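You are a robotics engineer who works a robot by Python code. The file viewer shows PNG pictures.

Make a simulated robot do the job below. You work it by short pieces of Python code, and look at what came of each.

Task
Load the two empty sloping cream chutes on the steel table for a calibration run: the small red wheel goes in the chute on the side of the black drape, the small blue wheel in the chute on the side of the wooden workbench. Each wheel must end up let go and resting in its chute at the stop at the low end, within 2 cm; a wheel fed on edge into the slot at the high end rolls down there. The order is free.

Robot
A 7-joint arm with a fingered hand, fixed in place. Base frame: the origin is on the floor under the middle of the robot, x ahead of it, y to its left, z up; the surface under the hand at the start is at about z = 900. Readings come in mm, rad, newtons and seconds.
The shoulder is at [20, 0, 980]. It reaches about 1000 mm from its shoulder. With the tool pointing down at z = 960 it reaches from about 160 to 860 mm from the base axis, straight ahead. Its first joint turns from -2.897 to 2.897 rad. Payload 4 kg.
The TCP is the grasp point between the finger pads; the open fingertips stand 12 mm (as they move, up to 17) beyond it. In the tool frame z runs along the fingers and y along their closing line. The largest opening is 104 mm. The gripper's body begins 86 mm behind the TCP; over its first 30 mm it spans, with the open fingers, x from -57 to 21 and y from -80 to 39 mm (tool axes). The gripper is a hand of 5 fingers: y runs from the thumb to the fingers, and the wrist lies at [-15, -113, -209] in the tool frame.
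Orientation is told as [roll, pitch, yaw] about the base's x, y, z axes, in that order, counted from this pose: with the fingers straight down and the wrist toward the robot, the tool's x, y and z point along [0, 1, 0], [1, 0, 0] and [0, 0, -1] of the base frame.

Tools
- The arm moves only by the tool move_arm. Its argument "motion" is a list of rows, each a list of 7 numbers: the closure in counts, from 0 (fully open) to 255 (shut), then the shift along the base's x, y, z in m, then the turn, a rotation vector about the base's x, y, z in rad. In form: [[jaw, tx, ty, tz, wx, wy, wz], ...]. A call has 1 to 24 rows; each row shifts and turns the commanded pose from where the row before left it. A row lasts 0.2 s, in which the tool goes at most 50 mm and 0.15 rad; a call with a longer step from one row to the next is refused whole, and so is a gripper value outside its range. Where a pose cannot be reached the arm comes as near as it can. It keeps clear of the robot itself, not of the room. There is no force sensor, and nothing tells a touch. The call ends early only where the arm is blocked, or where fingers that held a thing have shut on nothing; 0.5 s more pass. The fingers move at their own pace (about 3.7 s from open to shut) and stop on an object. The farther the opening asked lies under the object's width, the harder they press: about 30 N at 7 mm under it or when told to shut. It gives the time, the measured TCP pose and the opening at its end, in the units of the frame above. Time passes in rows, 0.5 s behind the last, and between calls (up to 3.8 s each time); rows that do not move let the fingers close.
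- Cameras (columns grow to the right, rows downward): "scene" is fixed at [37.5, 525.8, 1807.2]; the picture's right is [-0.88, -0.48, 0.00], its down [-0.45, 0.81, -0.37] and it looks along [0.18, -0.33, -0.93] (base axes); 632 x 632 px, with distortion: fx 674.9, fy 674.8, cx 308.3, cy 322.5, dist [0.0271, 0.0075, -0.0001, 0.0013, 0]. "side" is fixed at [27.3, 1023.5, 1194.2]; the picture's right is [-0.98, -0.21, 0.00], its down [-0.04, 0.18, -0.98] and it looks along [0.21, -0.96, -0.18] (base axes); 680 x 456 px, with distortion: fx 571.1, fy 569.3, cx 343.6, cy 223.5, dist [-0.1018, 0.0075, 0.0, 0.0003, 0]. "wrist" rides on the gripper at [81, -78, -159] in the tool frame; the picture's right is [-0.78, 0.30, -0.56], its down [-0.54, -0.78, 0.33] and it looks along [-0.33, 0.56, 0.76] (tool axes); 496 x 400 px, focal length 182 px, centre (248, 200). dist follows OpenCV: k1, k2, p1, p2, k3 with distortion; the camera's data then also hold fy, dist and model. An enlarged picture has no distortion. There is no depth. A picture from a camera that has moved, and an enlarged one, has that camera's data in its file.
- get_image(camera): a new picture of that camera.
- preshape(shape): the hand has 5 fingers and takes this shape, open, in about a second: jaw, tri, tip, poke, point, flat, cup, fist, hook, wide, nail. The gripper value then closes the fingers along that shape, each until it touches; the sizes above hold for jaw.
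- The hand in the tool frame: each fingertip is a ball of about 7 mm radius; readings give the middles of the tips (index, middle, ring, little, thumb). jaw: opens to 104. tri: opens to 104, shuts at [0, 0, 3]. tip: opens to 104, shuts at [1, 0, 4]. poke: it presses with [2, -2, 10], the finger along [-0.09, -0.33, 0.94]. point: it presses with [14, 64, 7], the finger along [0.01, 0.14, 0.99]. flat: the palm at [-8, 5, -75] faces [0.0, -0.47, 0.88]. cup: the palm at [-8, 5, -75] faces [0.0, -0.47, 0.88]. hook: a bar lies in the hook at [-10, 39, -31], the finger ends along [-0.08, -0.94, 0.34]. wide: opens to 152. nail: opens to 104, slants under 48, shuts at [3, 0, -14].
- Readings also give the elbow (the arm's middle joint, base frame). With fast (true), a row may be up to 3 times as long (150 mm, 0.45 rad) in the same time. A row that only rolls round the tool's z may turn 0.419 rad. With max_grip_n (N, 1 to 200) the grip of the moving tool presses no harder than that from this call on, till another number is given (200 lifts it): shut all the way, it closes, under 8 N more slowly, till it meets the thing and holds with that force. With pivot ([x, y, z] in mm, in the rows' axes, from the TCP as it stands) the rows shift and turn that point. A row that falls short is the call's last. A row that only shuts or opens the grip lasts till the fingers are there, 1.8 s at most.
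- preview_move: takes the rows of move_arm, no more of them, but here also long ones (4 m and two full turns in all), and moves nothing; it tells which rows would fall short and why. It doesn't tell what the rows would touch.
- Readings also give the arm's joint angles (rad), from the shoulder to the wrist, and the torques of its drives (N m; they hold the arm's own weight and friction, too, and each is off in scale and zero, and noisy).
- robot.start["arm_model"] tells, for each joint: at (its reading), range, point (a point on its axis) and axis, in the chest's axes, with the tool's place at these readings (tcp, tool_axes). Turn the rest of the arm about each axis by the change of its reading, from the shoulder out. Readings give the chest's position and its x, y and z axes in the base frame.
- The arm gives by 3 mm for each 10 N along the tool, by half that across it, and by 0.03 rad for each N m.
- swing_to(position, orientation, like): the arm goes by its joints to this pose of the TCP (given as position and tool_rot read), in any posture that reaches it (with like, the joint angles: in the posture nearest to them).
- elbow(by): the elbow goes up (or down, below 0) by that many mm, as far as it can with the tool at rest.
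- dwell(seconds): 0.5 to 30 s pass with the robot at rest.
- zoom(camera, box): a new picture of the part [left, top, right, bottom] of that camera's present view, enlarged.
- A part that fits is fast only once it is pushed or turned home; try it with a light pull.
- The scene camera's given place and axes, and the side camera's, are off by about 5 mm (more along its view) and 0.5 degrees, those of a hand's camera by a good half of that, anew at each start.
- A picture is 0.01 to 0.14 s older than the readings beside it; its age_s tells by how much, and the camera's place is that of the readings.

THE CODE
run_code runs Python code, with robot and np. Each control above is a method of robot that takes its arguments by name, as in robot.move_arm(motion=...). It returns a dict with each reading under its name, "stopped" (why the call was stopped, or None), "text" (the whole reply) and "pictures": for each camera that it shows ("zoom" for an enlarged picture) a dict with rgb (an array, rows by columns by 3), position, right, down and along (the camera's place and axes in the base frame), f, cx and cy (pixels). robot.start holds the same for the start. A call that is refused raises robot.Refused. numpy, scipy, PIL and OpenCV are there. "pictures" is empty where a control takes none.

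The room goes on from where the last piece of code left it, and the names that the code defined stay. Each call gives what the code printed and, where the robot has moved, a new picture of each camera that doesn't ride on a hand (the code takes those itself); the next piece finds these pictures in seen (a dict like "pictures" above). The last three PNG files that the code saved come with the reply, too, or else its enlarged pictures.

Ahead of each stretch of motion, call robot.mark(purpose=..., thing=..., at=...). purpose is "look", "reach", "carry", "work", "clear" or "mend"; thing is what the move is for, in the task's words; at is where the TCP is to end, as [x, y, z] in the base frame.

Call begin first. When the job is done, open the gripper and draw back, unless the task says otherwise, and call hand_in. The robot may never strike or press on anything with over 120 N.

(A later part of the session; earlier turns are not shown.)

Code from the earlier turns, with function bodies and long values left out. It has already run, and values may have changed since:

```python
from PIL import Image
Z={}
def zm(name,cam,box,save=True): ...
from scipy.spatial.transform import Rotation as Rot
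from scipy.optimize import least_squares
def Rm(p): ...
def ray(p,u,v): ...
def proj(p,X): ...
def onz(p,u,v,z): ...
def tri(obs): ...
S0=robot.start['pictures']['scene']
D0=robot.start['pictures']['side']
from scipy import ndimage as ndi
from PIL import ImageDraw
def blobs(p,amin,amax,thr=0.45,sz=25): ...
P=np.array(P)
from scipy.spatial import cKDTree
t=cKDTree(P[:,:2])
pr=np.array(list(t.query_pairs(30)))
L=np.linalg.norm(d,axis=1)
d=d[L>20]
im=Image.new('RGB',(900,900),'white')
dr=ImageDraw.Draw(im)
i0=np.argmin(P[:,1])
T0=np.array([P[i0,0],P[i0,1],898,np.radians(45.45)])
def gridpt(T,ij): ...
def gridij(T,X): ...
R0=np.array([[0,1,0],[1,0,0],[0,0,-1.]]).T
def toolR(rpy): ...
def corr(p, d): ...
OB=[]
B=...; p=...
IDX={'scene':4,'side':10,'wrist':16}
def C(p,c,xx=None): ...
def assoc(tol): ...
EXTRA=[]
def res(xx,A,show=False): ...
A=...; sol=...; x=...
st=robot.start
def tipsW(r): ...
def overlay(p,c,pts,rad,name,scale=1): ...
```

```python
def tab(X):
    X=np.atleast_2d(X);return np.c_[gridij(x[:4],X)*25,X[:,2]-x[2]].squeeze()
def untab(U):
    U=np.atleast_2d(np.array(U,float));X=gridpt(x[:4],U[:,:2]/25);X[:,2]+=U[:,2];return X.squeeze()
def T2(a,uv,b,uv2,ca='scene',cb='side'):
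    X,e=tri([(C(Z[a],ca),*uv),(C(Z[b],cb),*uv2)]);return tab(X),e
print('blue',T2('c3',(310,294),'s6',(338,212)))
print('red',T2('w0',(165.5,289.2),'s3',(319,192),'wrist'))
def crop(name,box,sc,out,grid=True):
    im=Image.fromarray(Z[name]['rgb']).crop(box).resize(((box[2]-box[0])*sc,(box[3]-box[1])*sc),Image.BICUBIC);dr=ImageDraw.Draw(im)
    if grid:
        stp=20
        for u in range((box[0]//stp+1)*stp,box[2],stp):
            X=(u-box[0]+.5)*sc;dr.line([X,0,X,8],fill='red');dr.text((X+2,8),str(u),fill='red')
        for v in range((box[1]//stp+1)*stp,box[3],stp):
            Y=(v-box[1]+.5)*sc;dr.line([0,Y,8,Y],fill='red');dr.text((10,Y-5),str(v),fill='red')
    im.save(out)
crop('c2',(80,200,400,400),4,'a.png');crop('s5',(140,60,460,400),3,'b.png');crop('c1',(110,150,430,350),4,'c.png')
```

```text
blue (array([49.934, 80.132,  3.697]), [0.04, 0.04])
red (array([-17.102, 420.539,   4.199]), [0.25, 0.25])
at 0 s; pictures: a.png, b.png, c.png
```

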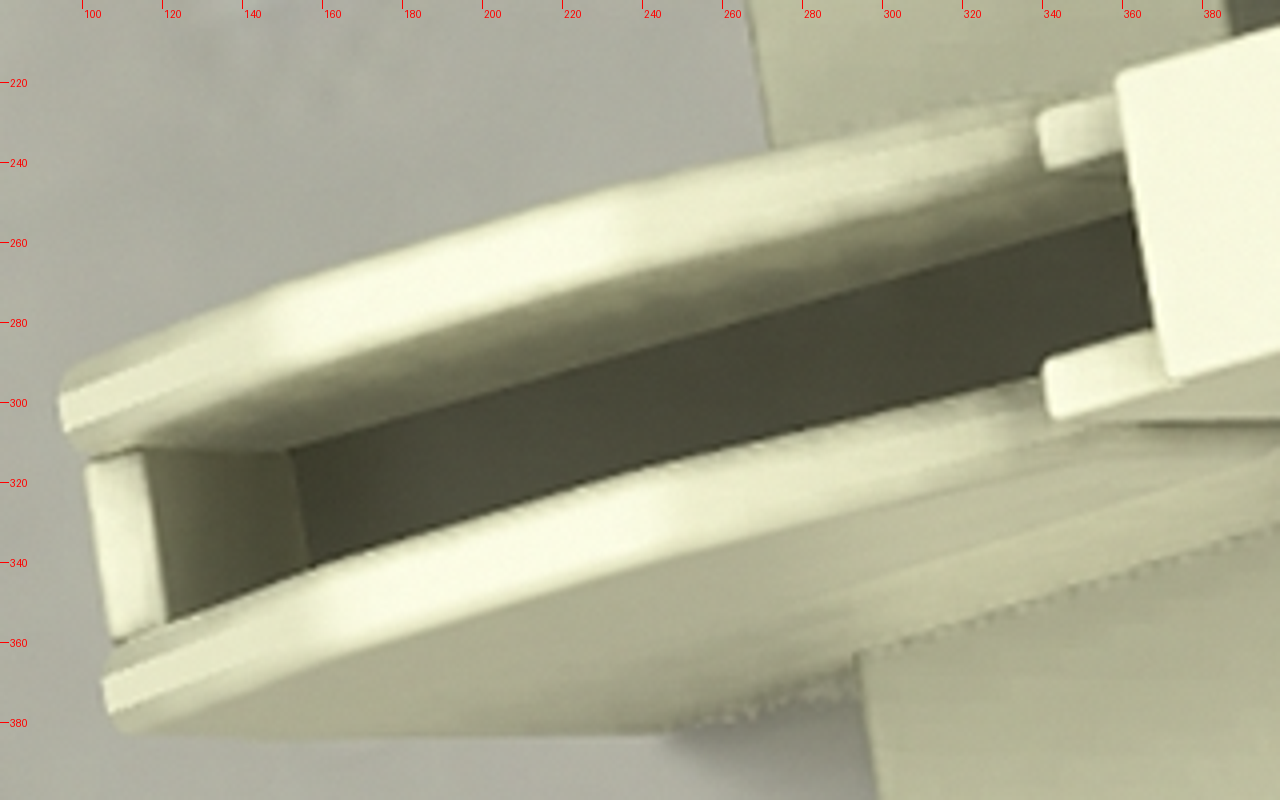

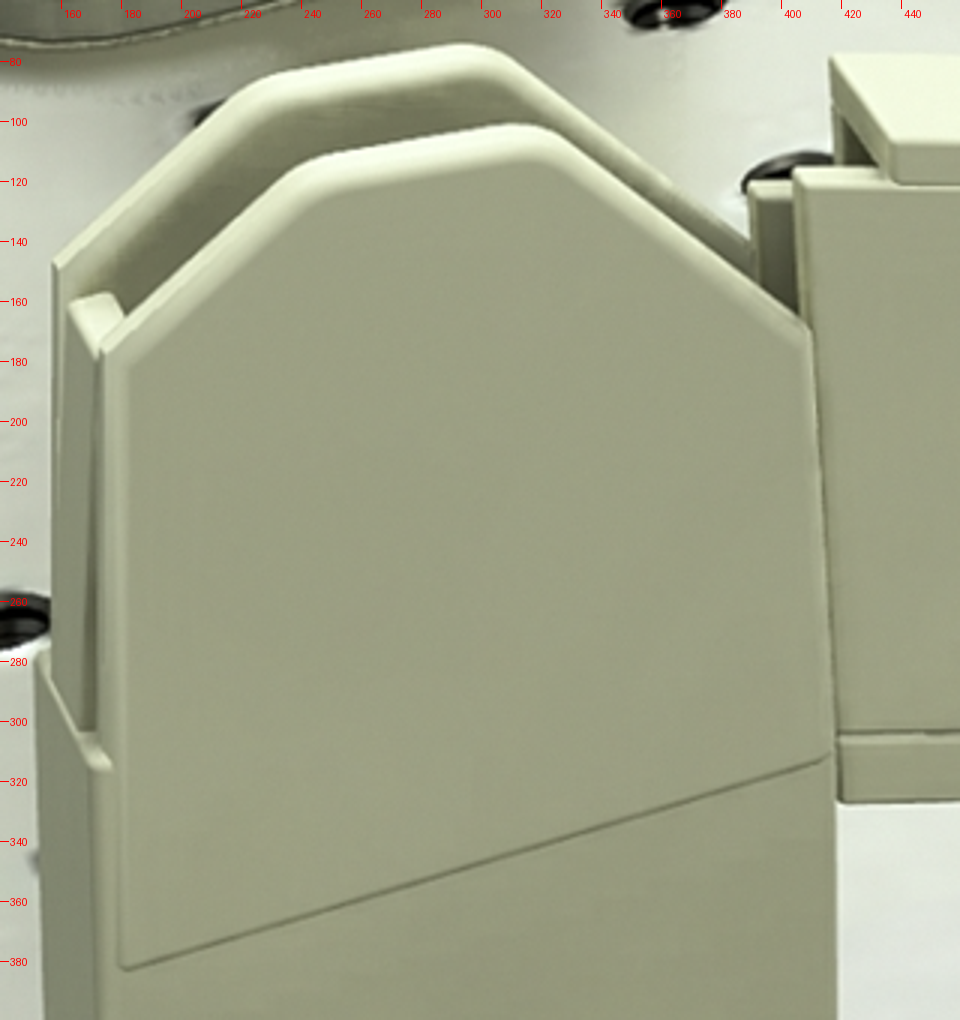

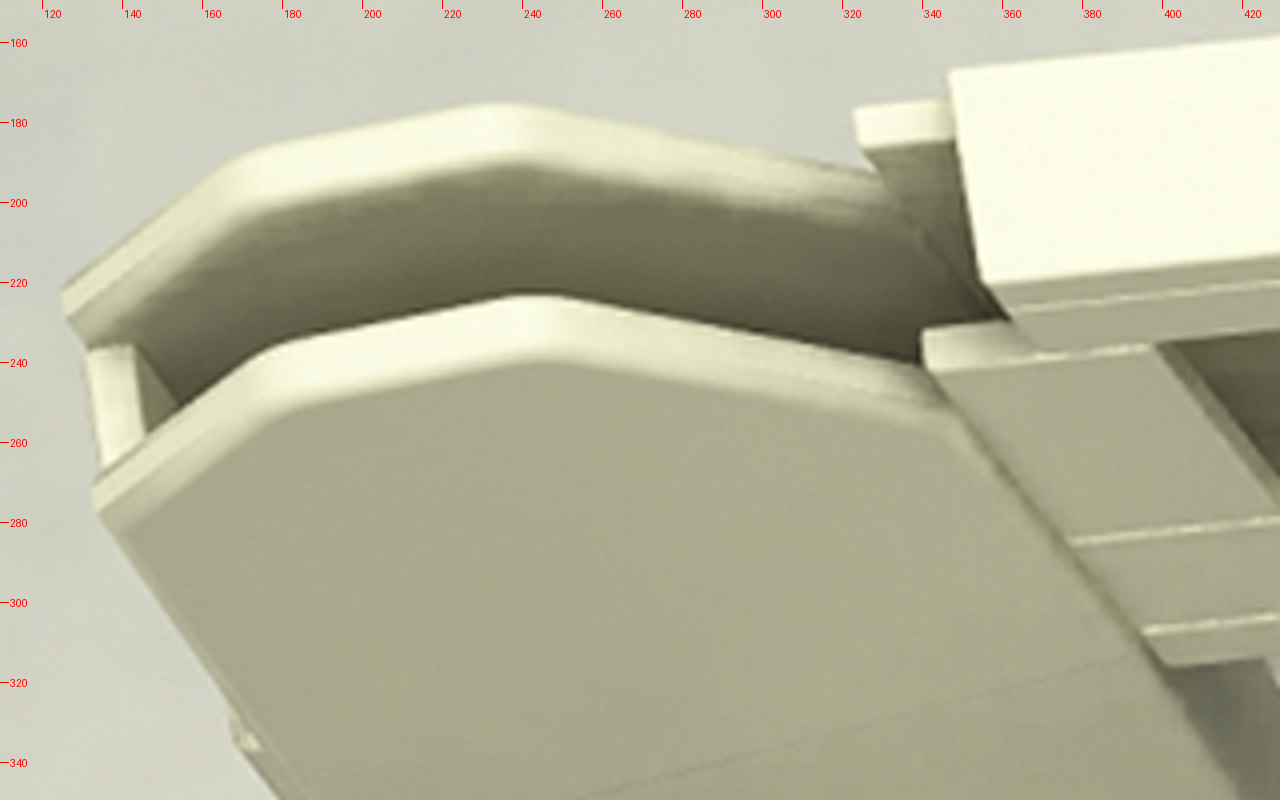

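```python
print('B (drape)')
for n,a,b in [('far cheek end',(95,302.5),(158,147)),('near cheek end',(106,373.5),(174,175)),('near rail outer',(343,304),(408,121)),('near rail inner',(340,290),(404,115.5)),('far rail inner',(341,241),(392,125)),('far rail outer',(338.5,228),(389,120)),('roof far',(358.5,218),(416,78)),('roof near',(372,294),(437,107)),('back wall far out',(101,315),(162,160)),('back wall far in',(115,312),(177,157)),('top far L',(152,279),(224,88)),('top far R',(233,255),(304,78)),('top near L',(163,351),(242,116)),('top near R',(245,327),(323,105))]:
    print(n,T2('c2',a,'s5',b))
print('A (bench)')
for n,a,b in [('far cheek end',(125.5,225),(151,110)),('near cheek end',(133,274),(155,117)),('near rail outer',(341.5,242),(306,121)),('far rail inner',(324.5,186),(298,95)),('roof far',(346.5,167),(316,87)),('roof near',(355,220),(323,97)),('top near L',(178,241),(195,87)),('top near R',(247,229),(247,84))]:
    print(n,T2('c1',a,'s4',b))
print('stop B',T2('z2',(563,301),'s2',(608,248)),'stop A',T2('z1',(539,242),'s1',(600,186)))
print('roof end B',T2('z2',(461,326),'s2',(520,244)))
q=C(Z['c3'],'scene');print(np.linalg.norm(onz(q,238,297,903.3)-onz(q,383,293,903.3)))
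q=C(Z['s3'],'side');print(np.linalg.norm(onz(q,258,194,903.3)-onz(q,380,194,903.3)), 'thick', 16/3388*np.linalg.norm(q['position']-untab([-17,420,4]))/np.cos(np.arctan2(290,635)))
print('post top',tab(tri([(C(S0,'scene'),61,389),(C(D0,'side'),141,208)])[0]))
crop('s4',(130,60,350,160),5,'a.png');crop('s3',(240,150,400,270),6,'b.png');crop('c3',(220,210,400,390),5,'c.png')
```

```text
B (drape)
far cheek end (array([314.005, 471.499,  69.213]), [0.13, 0.13])
near cheek end (array([313.975, 480.286,  69.306]), [0.11, 0.11])
near rail outer (array([283.842, 480.647,  68.222]), [0.11, 0.11])
near rail inner (array([283.889, 478.895,  68.251]), [0.09, 0.09])
far rail inner (array([283.919, 472.746,  64.085]), [0.13, 0.13])
far rail outer (array([283.907, 471.119,  64.095]), [0.08, 0.08])
roof far (array([279.884, 471.091,  69.137]), [0.12, 0.12])
roof near (array([279.851, 480.585,  69.067]), [0.12, 0.12])
back wall far out (array([313.899, 473.086,  68.053]), [0.15, 0.15])
back wall far in (array([312.085, 473.255,  68.024]), [0.11, 0.11])
top far L (array([304.988, 471.241,  74.878]), [0.29, 0.29])
top far R (array([294.827, 471.297,  73.485]), [0.09, 0.09])
top near L (array([304.949, 480.125,  74.857]), [0.18, 0.18])
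top near R (array([294.747, 480.229,  73.53 ]), [0.04, 0.04])
A (bench)
far cheek end (array([314.014,  23.273,  69.076]), [0.05, 0.05])
near cheek end (array([314.044,  32.254,  69.565]), [0.21, 0.21])
near rail outer (array([283.797,  32.691,  64.093]), [0.07, 0.07])
far rail inner (array([283.863,  24.812,  68.341]), [0.06, 0.06])
roof far (array([279.8  ,  23.084,  69.244]), [0.01, 0.01])
roof near (array([279.845,  32.56 ,  69.125]), [0.09, 0.09])
top near L (array([305.242,  31.784,  74.982]), [0.44, 0.44])
top near R (array([294.884,  32.385,  74.306]), [0.28, 0.28])
stop B (array([155.096, 476.44 ,  30.313]), [1.81, 1.81]) stop A (array([156.669,  28.394,  30.707]), [0.26, 0.26])
roof end B (array([185.997, 476.326,  40.751]), [0.07, 0.07])
23.986753565341232
24.24524651403373 thick 3.633962366695158
post top [250.105 274.809 199.192]
at 0 s; pictures: a.png, b.png, c.png
```

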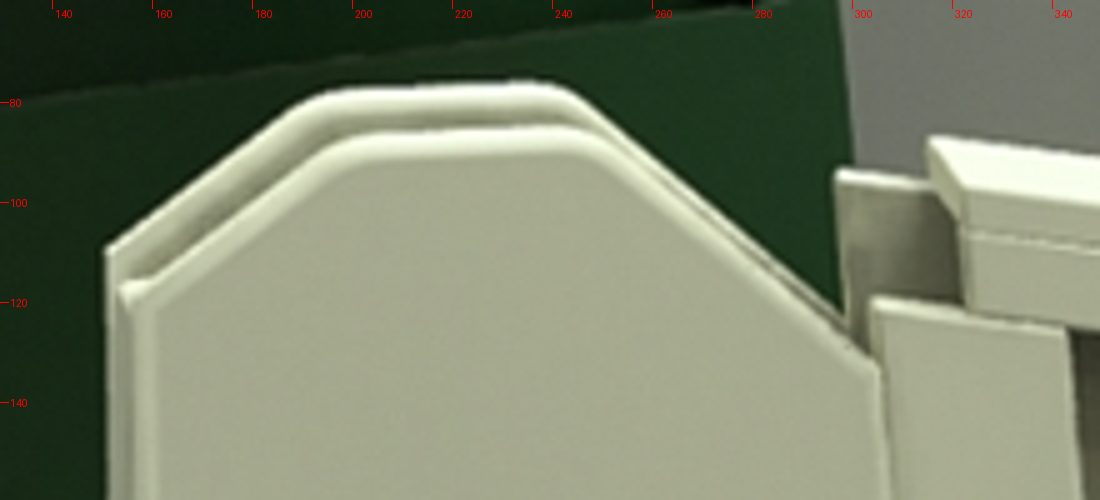

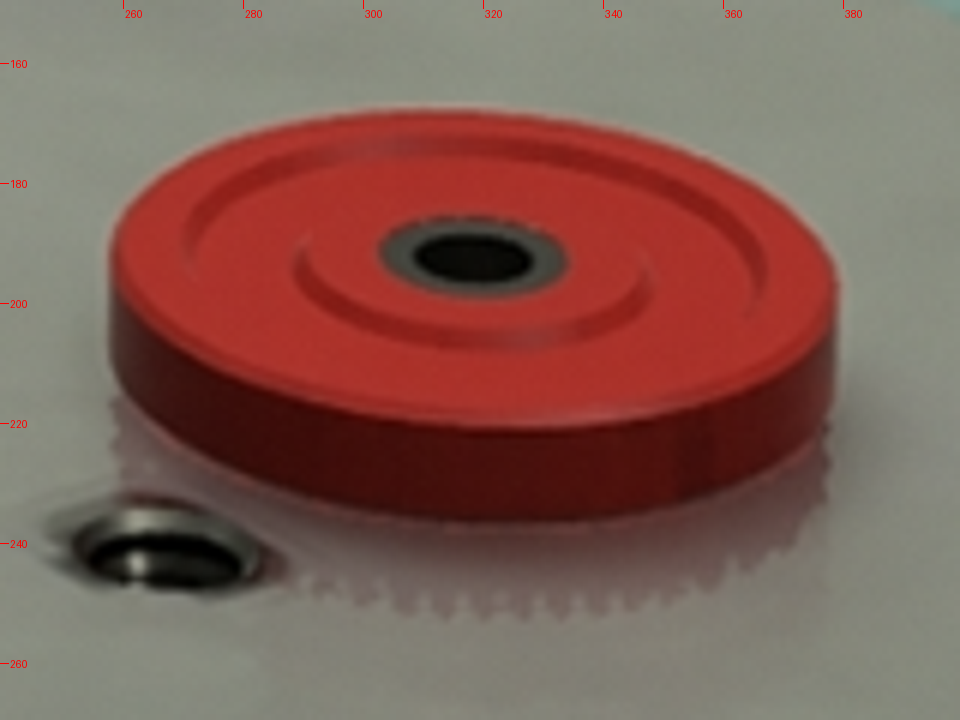

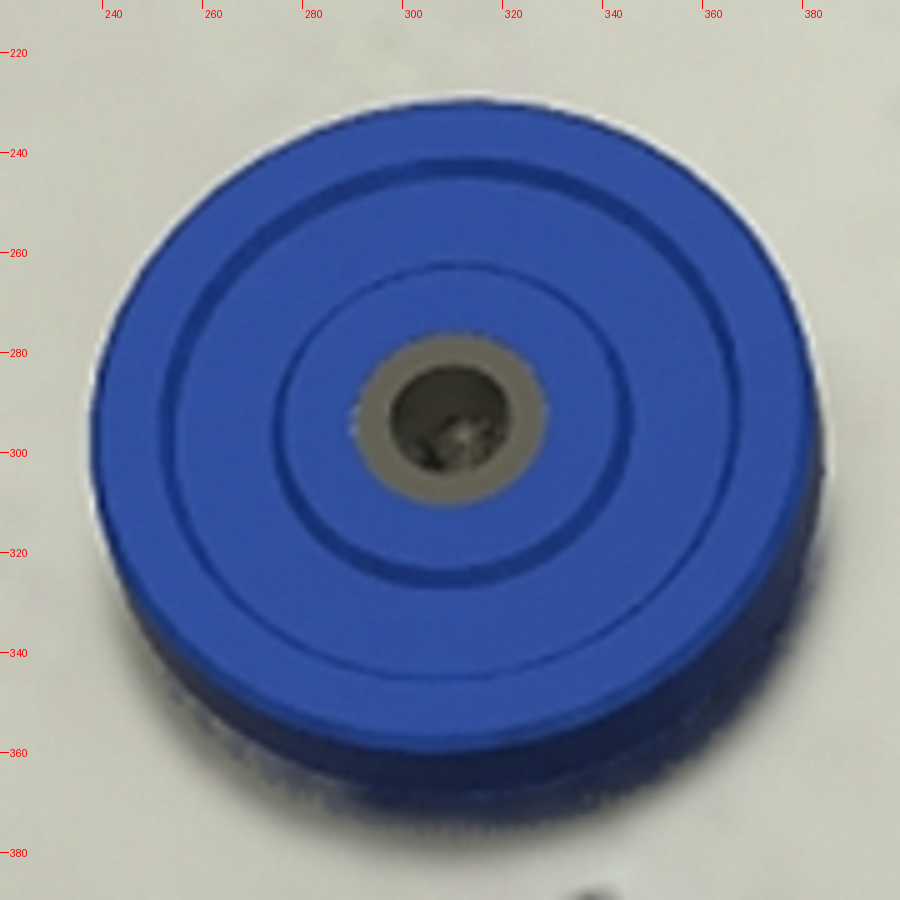

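```python
AM=robot.start['arm_model']
CH=np.array(robot.start['chest position']);CA=np.array(robot.start['chest axes']).T
def fk(q):
    Rt=np.eye(3);tt=np.zeros(3);pts=[];axs=[]
    for i in range(7):
        a=np.array(AM['axis'][i]);a/=np.linalg.norm(a);pt=np.array(AM['point'][i])
        pts.append(CH+CA@(Rt@pt+tt));axs.append(CA@Rt@a)
        Ri=Rot.from_rotvec(a*(q[i]-AM['at'][i])).as_matrix()
        tt=Rt@(pt-Ri@pt)+tt;Rt=Rt@Ri
    return CH+CA@(Rt@np.array(AM['tcp'])+tt),CA@Rt@np.array(AM['tool_axes']).T,np.array(pts),np.array(axs)
RG=np.array(AM['range'])
def ik(pos,R,q0):
    def f(q):
        p_,R_,pts,_=fk(q);return np.r_[p_-pos,300*Rot.from_matrix(R_@R.T).as_rotvec(),0.5*(q-q0)]
    s=least_squares(f,np.clip(q0,RG[:,0]+1e-3,RG[:,1]-1e-3),bounds=(RG[:,0],RG[:,1]));return s.x,np.linalg.norm(s.fun[:6])
def UV():
    c,s=np.cos(x[3]),np.sin(x[3]);return np.array([c,s,0]),np.array([-s,c,0]),np.array([0,0,1.])
U,V,W=UV()
RB=np.c_[-W,U,-V];RA=np.c_[W,U,V]
red=untab([-17.1,420.5,0]);blue=untab([49.9,80.1,0]);print(red,blue)
way=[(np.array(st['position']),R0),(red+[0,0,5],R0),(red+[0,0,100],R0),(untab([297,476,130]),RB),(untab([297,476,82]),RB),(untab([250,520,200]),RB),(blue+[0,0,100],toolR([0,0,0.4])),(blue+[0,0,5],toolR([0,0,0.4])),(blue+[0,0,100],toolR([0,0,0.4])),(untab([297,28,130]),RA),(untab([297,28,82]),RA)]
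q=np.array(st['joint angles']);rows=[]
for (p0,Ra),(p1,Rb) in zip(way[:-1],way[1:]):
    rv=Rot.from_matrix(Rb@Ra.T).as_rotvec()
    for s in np.linspace(0,1,8)[1:]:
        q,e=ik(p0+(p1-p0)*s,Rot.from_rotvec(rv*s).as_matrix()@Ra,q)
    print(p1,q,round(e,2),'elbow',fk(q)[2][3],'wrist',fk(q)[2][5])
    rows.append([0,*((p1-p0)/1000),*rv])
pv=robot.preview_move(motion=rows);print(pv)
print('pole',tri([(C(S0,'scene'),586,345),(C(D0,'side'),570,338)]))
q_=C(Z['w0'],'wrist');print('handle',[tab(onz(q_,u/2,v/2,885)) for u,v in [(10,190),(28,298),(60,188),(80,302)]])
print('drape foot',[tab(onz(q_,u/2,v/2,0)) for u,v in [(0,385),(100,470)]])
```

```text
[ 81.796 389.629 899.378] [370.532 197.296 899.378]
[ 81.796 389.629 904.378] [-1.618  0.216  0.098  2.031 -0.742  1.132  2.123] 0.0 elbow [  15.492   81.74  1351.055] wrist [ -31.719  374.581 1113.572]
[ 81.796 389.629 999.378] [-1.608  0.076  0.103  1.902 -0.668  1.332  1.932] 0.0 elbow [  18.291   29.163 1358.804] wrist [ -31.716  374.58  1208.574]
[ 263.756  651.602 1029.378] [-1.595  1.164 -0.149  0.641 -1.415  1.639  0.229] 0.0 elbow [  10.752  349.158 1130.337] wrist [  35.338  718.486 1044.458]
[263.756 651.602 981.378] [-1.595  1.219 -0.144  0.664 -1.409  1.636  0.306] 0.0 elbow [  10.63   356.957 1110.77 ] wrist [ 35.338 718.487 996.456]
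[ 199.417  649.26  1099.378] [-1.681  1.106 -0.151  0.564 -1.42   1.736  0.095] 0.0 elbow [ -17.907  338.005 1150.11 ] wrist [ -29.001  716.143 1114.46 ]
[370.532 197.296 999.378] [-1.303 -0.225 -0.698  2.131 -0.459  0.583  0.479] 0.0 elbow [  -2.987  -81.605 1350.293] wrist [ 271.858  139.211 1208.58 ]
[370.532 197.296 904.378] [-1.306 -0.005 -0.802  2.279 -0.289  0.232  0.364] 0.0 elbow [  18.995   -1.395 1359.899] wrist [ 271.859  139.209 1113.58 ]
[370.532 197.296 999.378] [-1.281 -0.221 -0.68   2.131 -0.447  0.58   0.469] 0.0 elbow [  -4.368  -79.654 1350.634] wrist [ 271.86  139.21 1208.58]
[ 581.624  335.906 1029.378] [-2.743 -1.466 -1.635  1.136  0.132  0.981 -0.017] 0.0 elbow [ 367.73  -146.288 1019.624] wrist [ 650.071  107.952 1014.295]
[581.624 335.906 981.378] [-2.754 -1.466 -1.776  1.14   0.275  0.992 -0.168] 0.0 elbow [ 369.311 -142.477 1019.615] wrist [650.069 107.951 966.292]
{'stopped': None, 'text': 'every row is in reach\nfingertips at the last pose, as now bent (base frame): [[620.0, 379.0, 988.0], [620.0, 380.0, 971.0], [623.0, 377.0, 954.0], [635.0, 362.0, 939.0], [538.0, 295.0, 982.0]]', 'every row is in reach': '', 'fingertips at the last pose, as now bent (base frame)': [[620.0, 379.0, 988.0], [620.0, 380.0, 971.0], [623.0, 377.0, 954.0], [635.0, 362.0, 939.0], [538.0, 295.0, 982.0]], 'pictures': {}}
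pole (array([-171.108,    1.519,  806.637]), [0.78, 0.78])
handle [array([402.183, 583.547, -14.378]), array([293.871, 582.7  , -14.378]), array([411.425, 553.264, -14.378]), array([290.084, 553.421, -14.378])]
drape foot [array([ 599.509,  836.895, -899.378]), array([ 346.813,  700.562, -899.378])]
at 0 s; pictures: scene, side
```

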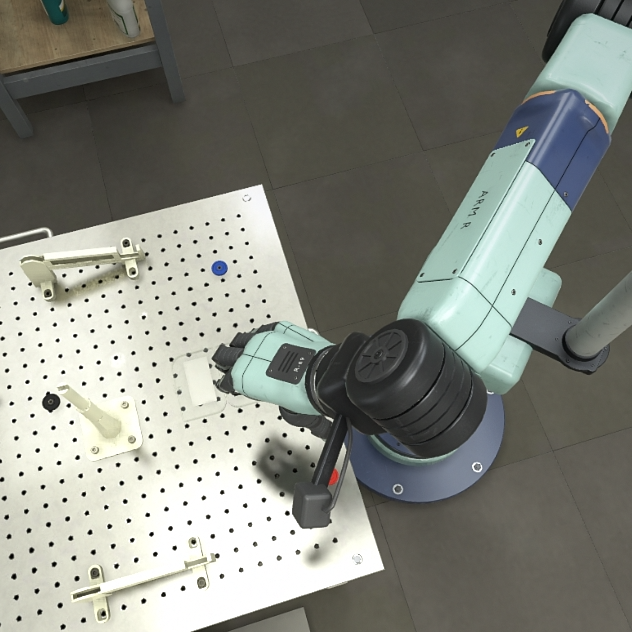

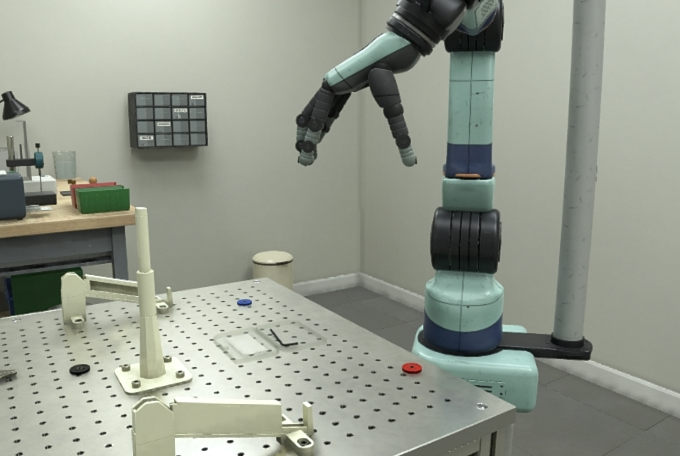

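```python
p=zm('wd','wrist',[0,130,160,330],False)
Image.fromarray((255*(p['rgb']/255.)**0.5).astype(np.uint8)).resize((992,800)).save('a.png')
p=zm('wd2','wrist',[0,0,160,160],False)
Image.fromarray((255*(p['rgb']/255.)**0.5).astype(np.uint8)).resize((992,800)).save('b.png')
p=zm('sd','scene',[200,500,420,632],False)
Image.fromarray((255*(p['rgb']/255.)**0.7).astype(np.uint8)).save('c.png')
```

```text
wd 2.00 times; it has an f, cx and cy of its own (400, 496, 3) 364.3 496.0 140.0
wd2 2.50 times; it has an f, cx and cy of its own (400, 496, 3) 455.3 620.0 500.0
sd 2.88 times; it has an f, cx and cy of its own (632, 632, 3) 1943.4 311.4 -297.8
at 0 s; pictures: a.png, b.png, c.png
```

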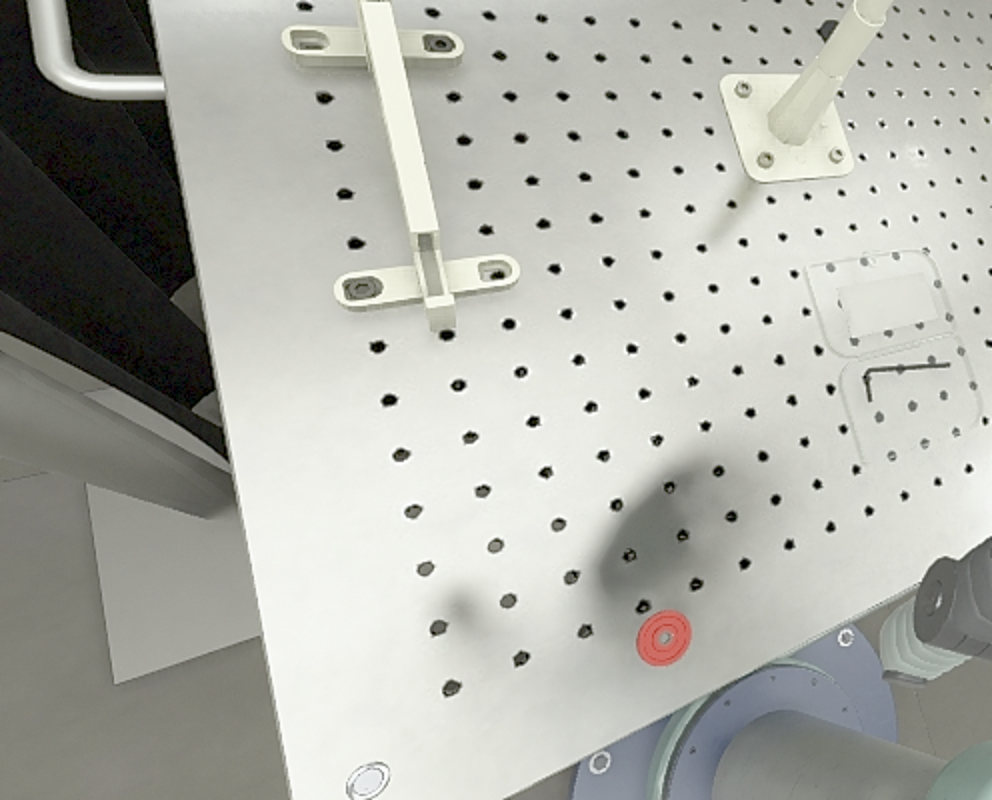

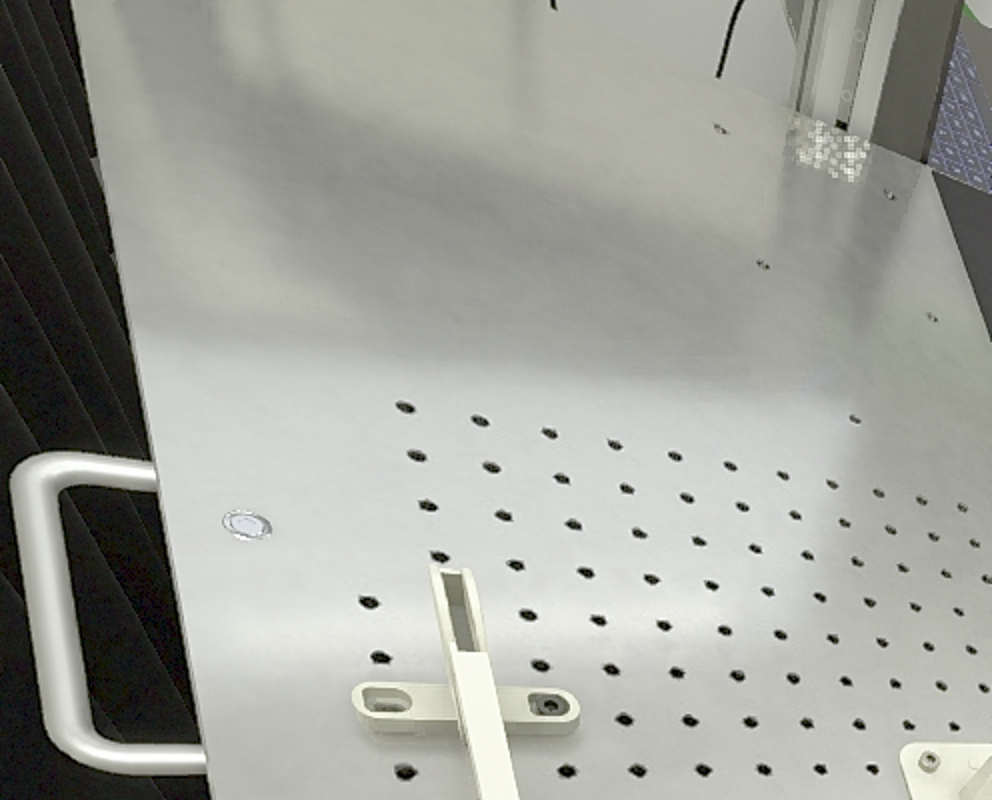

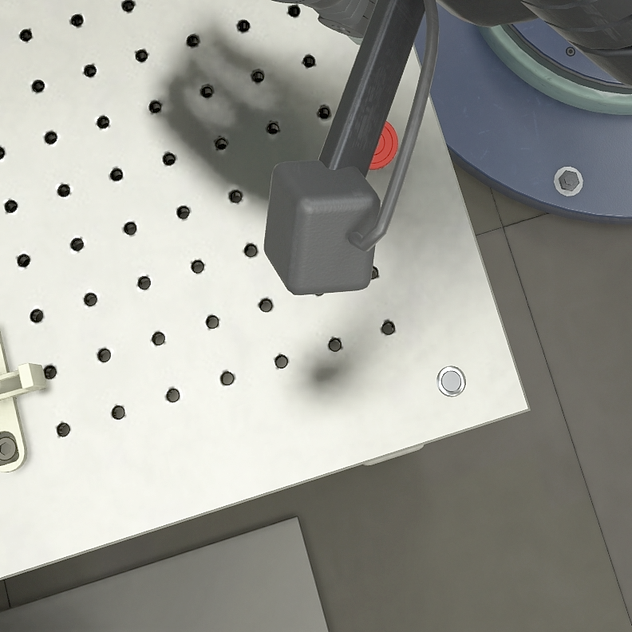

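```python
q_=C(Z['wd'],'wrist')
for n,(u,v) in dict(plate1=(115,683),plate2=(86,484),polebase=(210,518),polebase2=(234,500),poleedge=(0,432),pole_e2=(0,352),pole_e3=(230,490),drape_e=(0,330),drape_e2=(225,470),hem=(172,296),hem2=(192,411)).items():
    print(n,tab(onz(q_,u/2,v/2,5)))
print('cam',tab(q_['position']))
q2=C(Z['wd2'],'wrist');print(tab(onz(q2,91/2,157/2,5)),tab(onz(q2,109/2,253/2,5)))
q2=C(Z['sd'],'scene');print('plate',tab(onz(q2,298,517,5)),tab(onz(q2,0,612,5)),tab(q2['position']))
q2=C(D0,'side');print('side',tab(q2['position']),[tab(onz(q2,u,455,900)) for u in (0,340,679)])
# verticals from the pole base
im=Image.fromarray((255*(Z['wd']['rgb']/255.)**0.5).astype(np.uint8)).resize((992,800));dr=ImageDraw.Draw(im)
b=onz(q_,105,259,5)
for z in range(0,1200,100):
    u,v=proj(q_,[b[0],b[1],z])[0]*2;dr.ellipse([u-2,v-2,u+2,v+2],fill='red');dr.text((u,v+4),str(z),fill='red')
im.save('a.png')
```

```text
plate1 [  70.651  796.622 -894.378]
plate2 [ 297.63   796.615 -894.378]
polebase [ 222.589  705.282 -894.378]
polebase2 [ 236.842  682.801 -894.378]
poleedge [ 377.576  852.167 -894.378]
pole_e2 [ 471.298  845.006 -894.378]
pole_e3 [ 250.28   684.674 -894.378]
drape_e [ 497.841  842.978 -894.378]
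drape_e2 [ 276.368  685.904 -894.378]
hem [ 513.19   705.173 -894.378]
hem2 [ 358.973  704.968 -894.378]
cam [ 33.744 490.682 411.424]
[1652.327  685.328 -894.378] [1504.716  684.504 -894.378]
plate [  70.918  580.564 -894.378] [ 332.883  579.869 -894.378] [ 50.363 546.426 913.318]
side [396.107 905.647 292.83 ] [array([415.864, 370.165,   0.622]), array([151.396, 524.121,   0.622]), array([-96.65 , 701.627,   0.622])]
at 0 s; pictures: a.png
```

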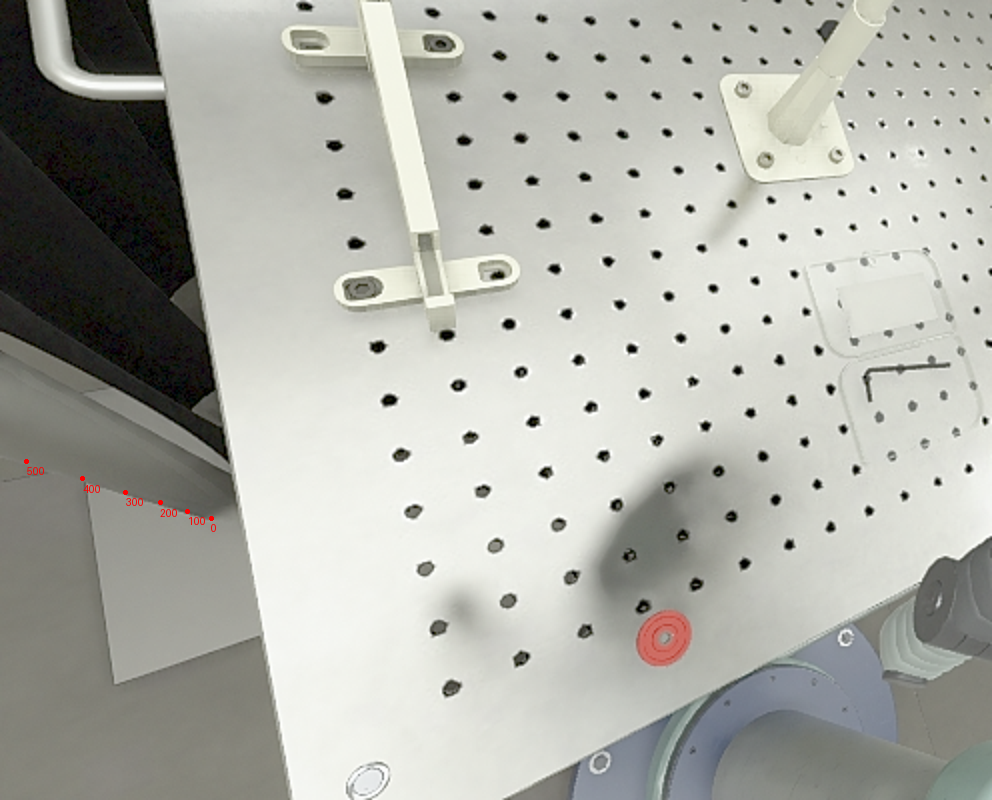

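```python
zm('f1','side',[280,125,345,169]);zm('f2','side',[372,125,437,169]);zm('wr','scene',[280,290,530,540])
```

```text
f1 10.23 times; it has an f, cx and cy of its own (455, 680, 3) 5841.5 659.3 1015.1
f2 10.21 times; it has an f, cx and cy of its own (455, 680, 3) 5830.0 -284.6 1014.0
wr 2.53 times; it has an f, cx and cy of its own (632, 632, 3) 1709.7 72.1 82.3
at 0 s; pictures: f1.png, f2.png, wr.png
```

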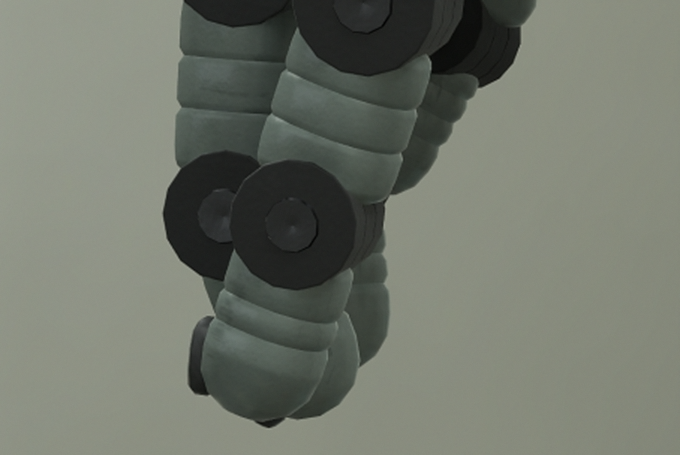

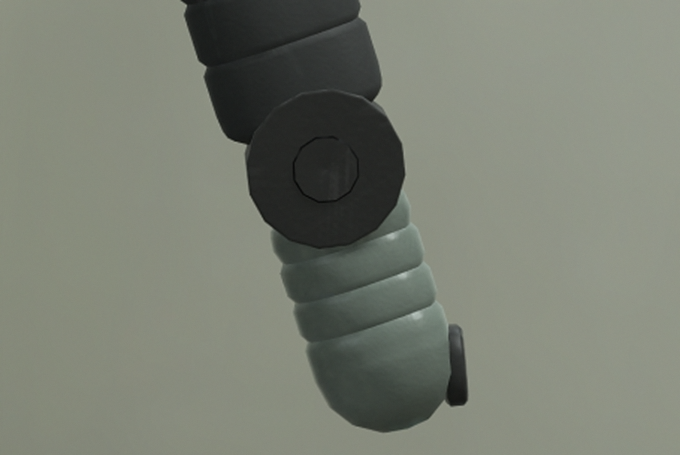

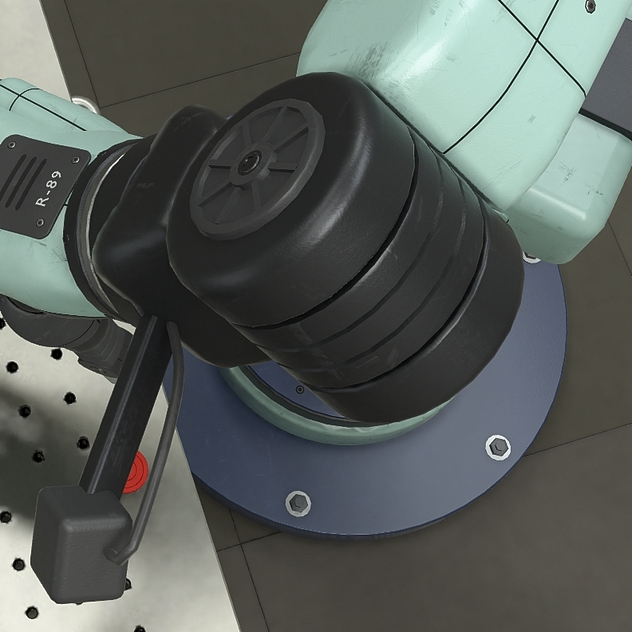

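```python
cur=dict(p=np.array(st['position'],float),R=R0.copy(),g=0);LOG=[]
def smooth(n):
    t=np.linspace(0,1,n+1);return (0.35*t+0.65*(3*t*t-2*t**3))[1:]
def rows_from(poses,gs):
    p,R=cur['p'],cur['R'];rows=[]
    for (p1,R1),g in zip(poses,gs):
        rows.append([float(g),*map(float,(p1-p)/1000),*map(float,Rot.from_matrix(R1@R.T).as_rotvec())]);p,R=p1,R1
    return rows
def path(p1,R1=None,n=None,via=None,lin=False):
    p0,Ra=cur['p'],cur['R'];p1=np.array(p1,float);R1=Ra if R1 is None else R1
    rv=Rot.from_matrix(R1@Ra.T).as_rotvec()
    cps=[p0]+[np.array(v,float) for v in (via or [])]+[p1]
    def bez(s):
        c=list(cps)
        while len(c)>1: c=[a+(b-a)*s for a,b in zip(c[:-1],c[1:])]
        return c[0]
    ss=np.linspace(0,1,n+1)[1:] if lin else smooth(n)
    return [(bez(s),Rot.from_rotvec(rv*s).as_matrix()@Ra) for s in ss]
def go(poses,g=None,**kw):
    global last
    g=cur['g'] if g is None else g
    gs=list(g) if hasattr(g,'__len__') else [g]*len(poses)
    r=robot.move_arm(motion=rows_from(poses,gs),**kw)
    cur.update(p=poses[-1][0].copy(),R=poses[-1][1].copy(),g=gs[-1]);last=r;LOG.append((dict(cur),r))
    print(r['text']);print('stopped',r['stopped'],'cmd',cur['p'],'err',np.array(r['position'])-cur['p'],'rot err',Rot.from_matrix(toolR(r['tool_rot'])@cur['R'].T).as_rotvec())
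    return r
Rp=toolR([0,0,0.4])
tgt=np.array([blue[0],blue[1],935.])-Rp@np.array([2,0,0])
robot.mark(purpose='reach',thing='small blue wheel',at=[float(tgt[0]),float(tgt[1]),903.])
r=robot.preshape(shape='nail');print(r['text'])
r=go(path(tgt,Rp,13,via=[[tgt[0]-30,tgt[1]+25,1040]]),168)
def box(cam,X,w):
    p={'scene':S0,'side':D0}[cam];u,v=proj(C(p,cam),X)[0];h=w*(1 if cam=='scene' else 456/680)
    Wd,Hd=(632,632) if cam=='scene' else (680,456)
    u=np.clip(u,w/2,Wd-w/2);v=np.clip(v,h/2,Hd-h/2)
    return [float(u-w/2),float(v-h/2),float(u+w/2),float(v+h/2)]
zm('n1','side',box('side',tgt+[0,0,-5],90));zm('n2','scene',box('scene',tgt+[0,0,-10],100))
wp=robot.get_image(camera='wrist')['pictures']['wrist'];Z['w1']=wp
zm('n3','wrist',[200,190,300,270])
```

```text
t: 0.9
position: [148.5, 393.7, 1150.9]
tool_rot: [0.0, 0.0, 0.0]
grip_width: 103.0
shape: nail
fingertips: [[0.7, 58.0, 2.6], [-9.0, -4.0, -42.5], [-25.2, -8.1, -49.4], [-35.3, -10.4, -54.7], [0.1, -59.0, 1.8]]
joint angles: [-1.51, -0.003, 0.024, 1.573, -0.646, 1.55, 1.539]
joint torques: [1.21, -7.62, 0.32, -6.52, -0.8, -0.08, 0.11]
elbow: [19.9, 1.4, 1360.8]
chest position: [-0.6, 0.3, 979.9]
chest axes: [[1.0, 0.0, 0.0], [0.0, 1.0, 0.0], [0.0, 0.0, 1.0]]
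t: 4.0
position: [371.2, 195.7, 934.5]
tool_rot: [0.003, 0.004, 0.4]
grip_width: 35.4
shape: nail
fingertips: [[1.9, 25.3, -14.0], [-8.9, -3.9, -46.7], [-24.3, -6.9, -55.1], [-36.9, -7.5, -62.7], [1.8, -25.5, -14.9]]
joint angles: [-1.299, -0.096, -0.766, 2.238, -0.396, 0.353, 0.443]
joint torques: [0.86, -2.41, 0.44, -5.79, -0.13, -1.11, 0.1]
elbow: [7.8, -34.2, 1360.3]
joints allow a turn about the tool's z of: [0.0, 0.0]
chest position: [-0.6, 0.3, 979.9]
chest axes: [[1.0, 0.0, 0.0], [0.0, 1.0, 0.0], [0.0, 0.0, 1.0]]
stopped None cmd [371.311 195.453 935.   ] err [-0.111  0.247 -0.5  ] rot err [ 0.001  0.005 -0.   ]
n1 7.42 times; it has an f, cx and cy of its own (455, 680, 3) 4237.0 1085.7 -234.0
n2 6.32 times; it has an f, cx and cy of its own (632, 632, 3) 4267.2 888.6 712.8
n3 4.96 times; it has an f, cx and cy of its own (400, 496, 3) 903.4 238.1 51.2
at 4 s; pictures: scene, side, n1.png, n2.png, n3.png
```

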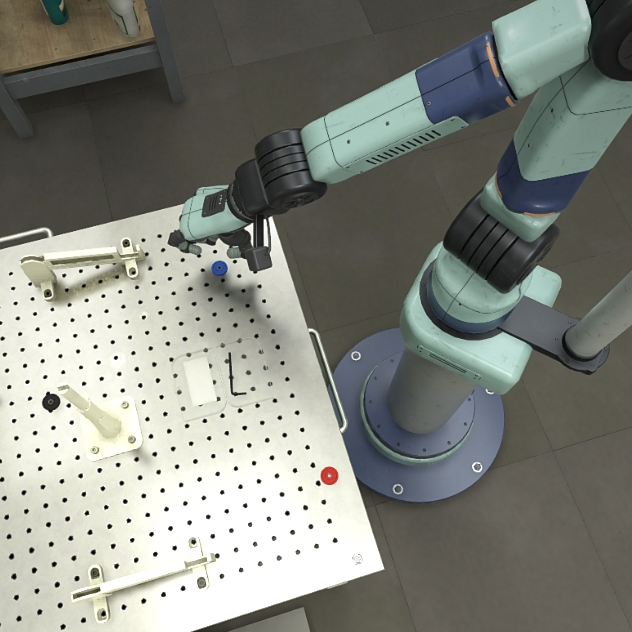

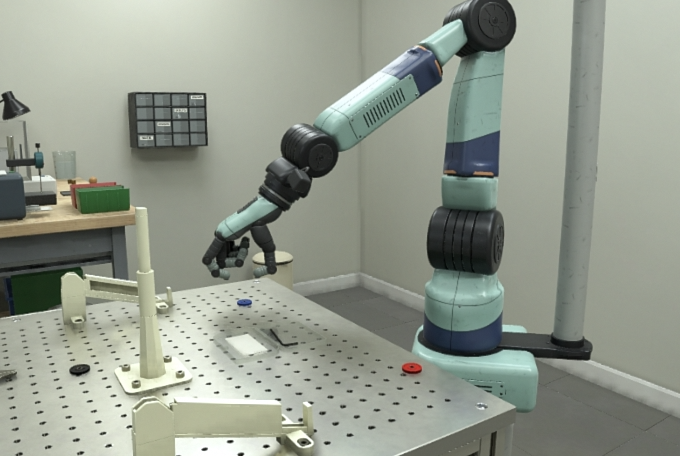

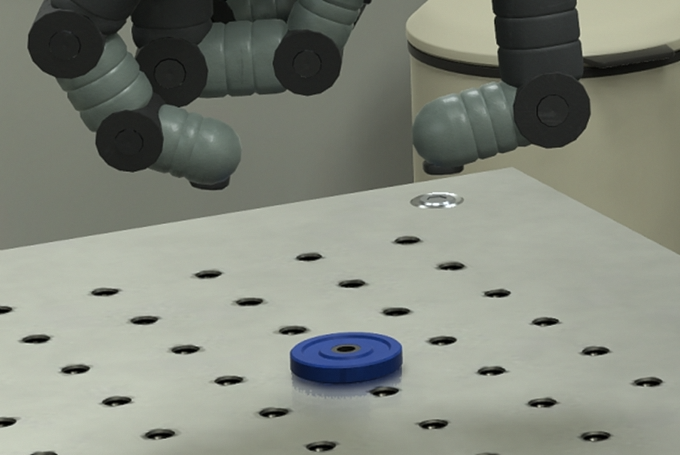

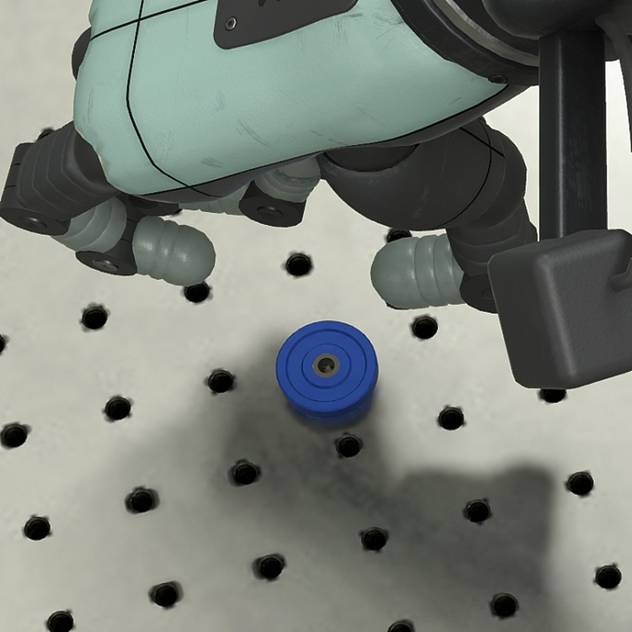

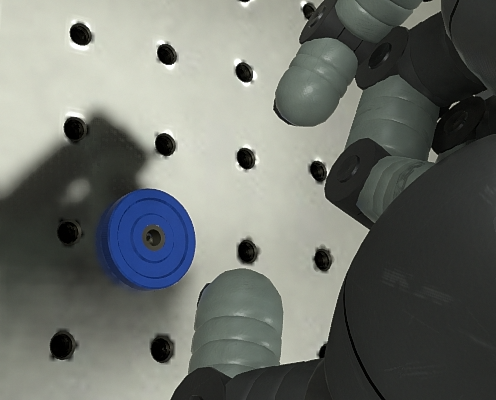

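```python
r1=r
tw=tipsW(r1);print(tw)
zm('n4','side',box('side',(tw[0]+tw[4])/2,56));zm('n5','scene',box('scene',(tw[0]+tw[4])/2,60))
overlay(Z['n4'],'side',tw[[0,4]],7,'a.png',2);overlay(Z['n5'],'scene',tw[[0,4]],7,'b.png',2);overlay(Z['n3'],'wrist',tw[[0,4]],7,'c.png',2)
print(tab(onz(C(Z['n3'],'wrist'),154,236,x[2]+4)))
```

```text
[[393.831 207.285 948.404]
 [371.3   185.928 981.188]
 [374.575 170.565 989.554]
 [378.965 158.717 997.119]
 [347.085 187.41  949.507]]
n4 11.95 times; it has an f, cx and cy of its own (455, 680, 3) 6824.1 1543.6 -382.1
n5 10.53 times; it has an f, cx and cy of its own (632, 632, 3) 7108.1 1293.1 1043.2
[50.28  76.933  4.   ]
at 4 s; pictures: a.png, b.png, c.png
```

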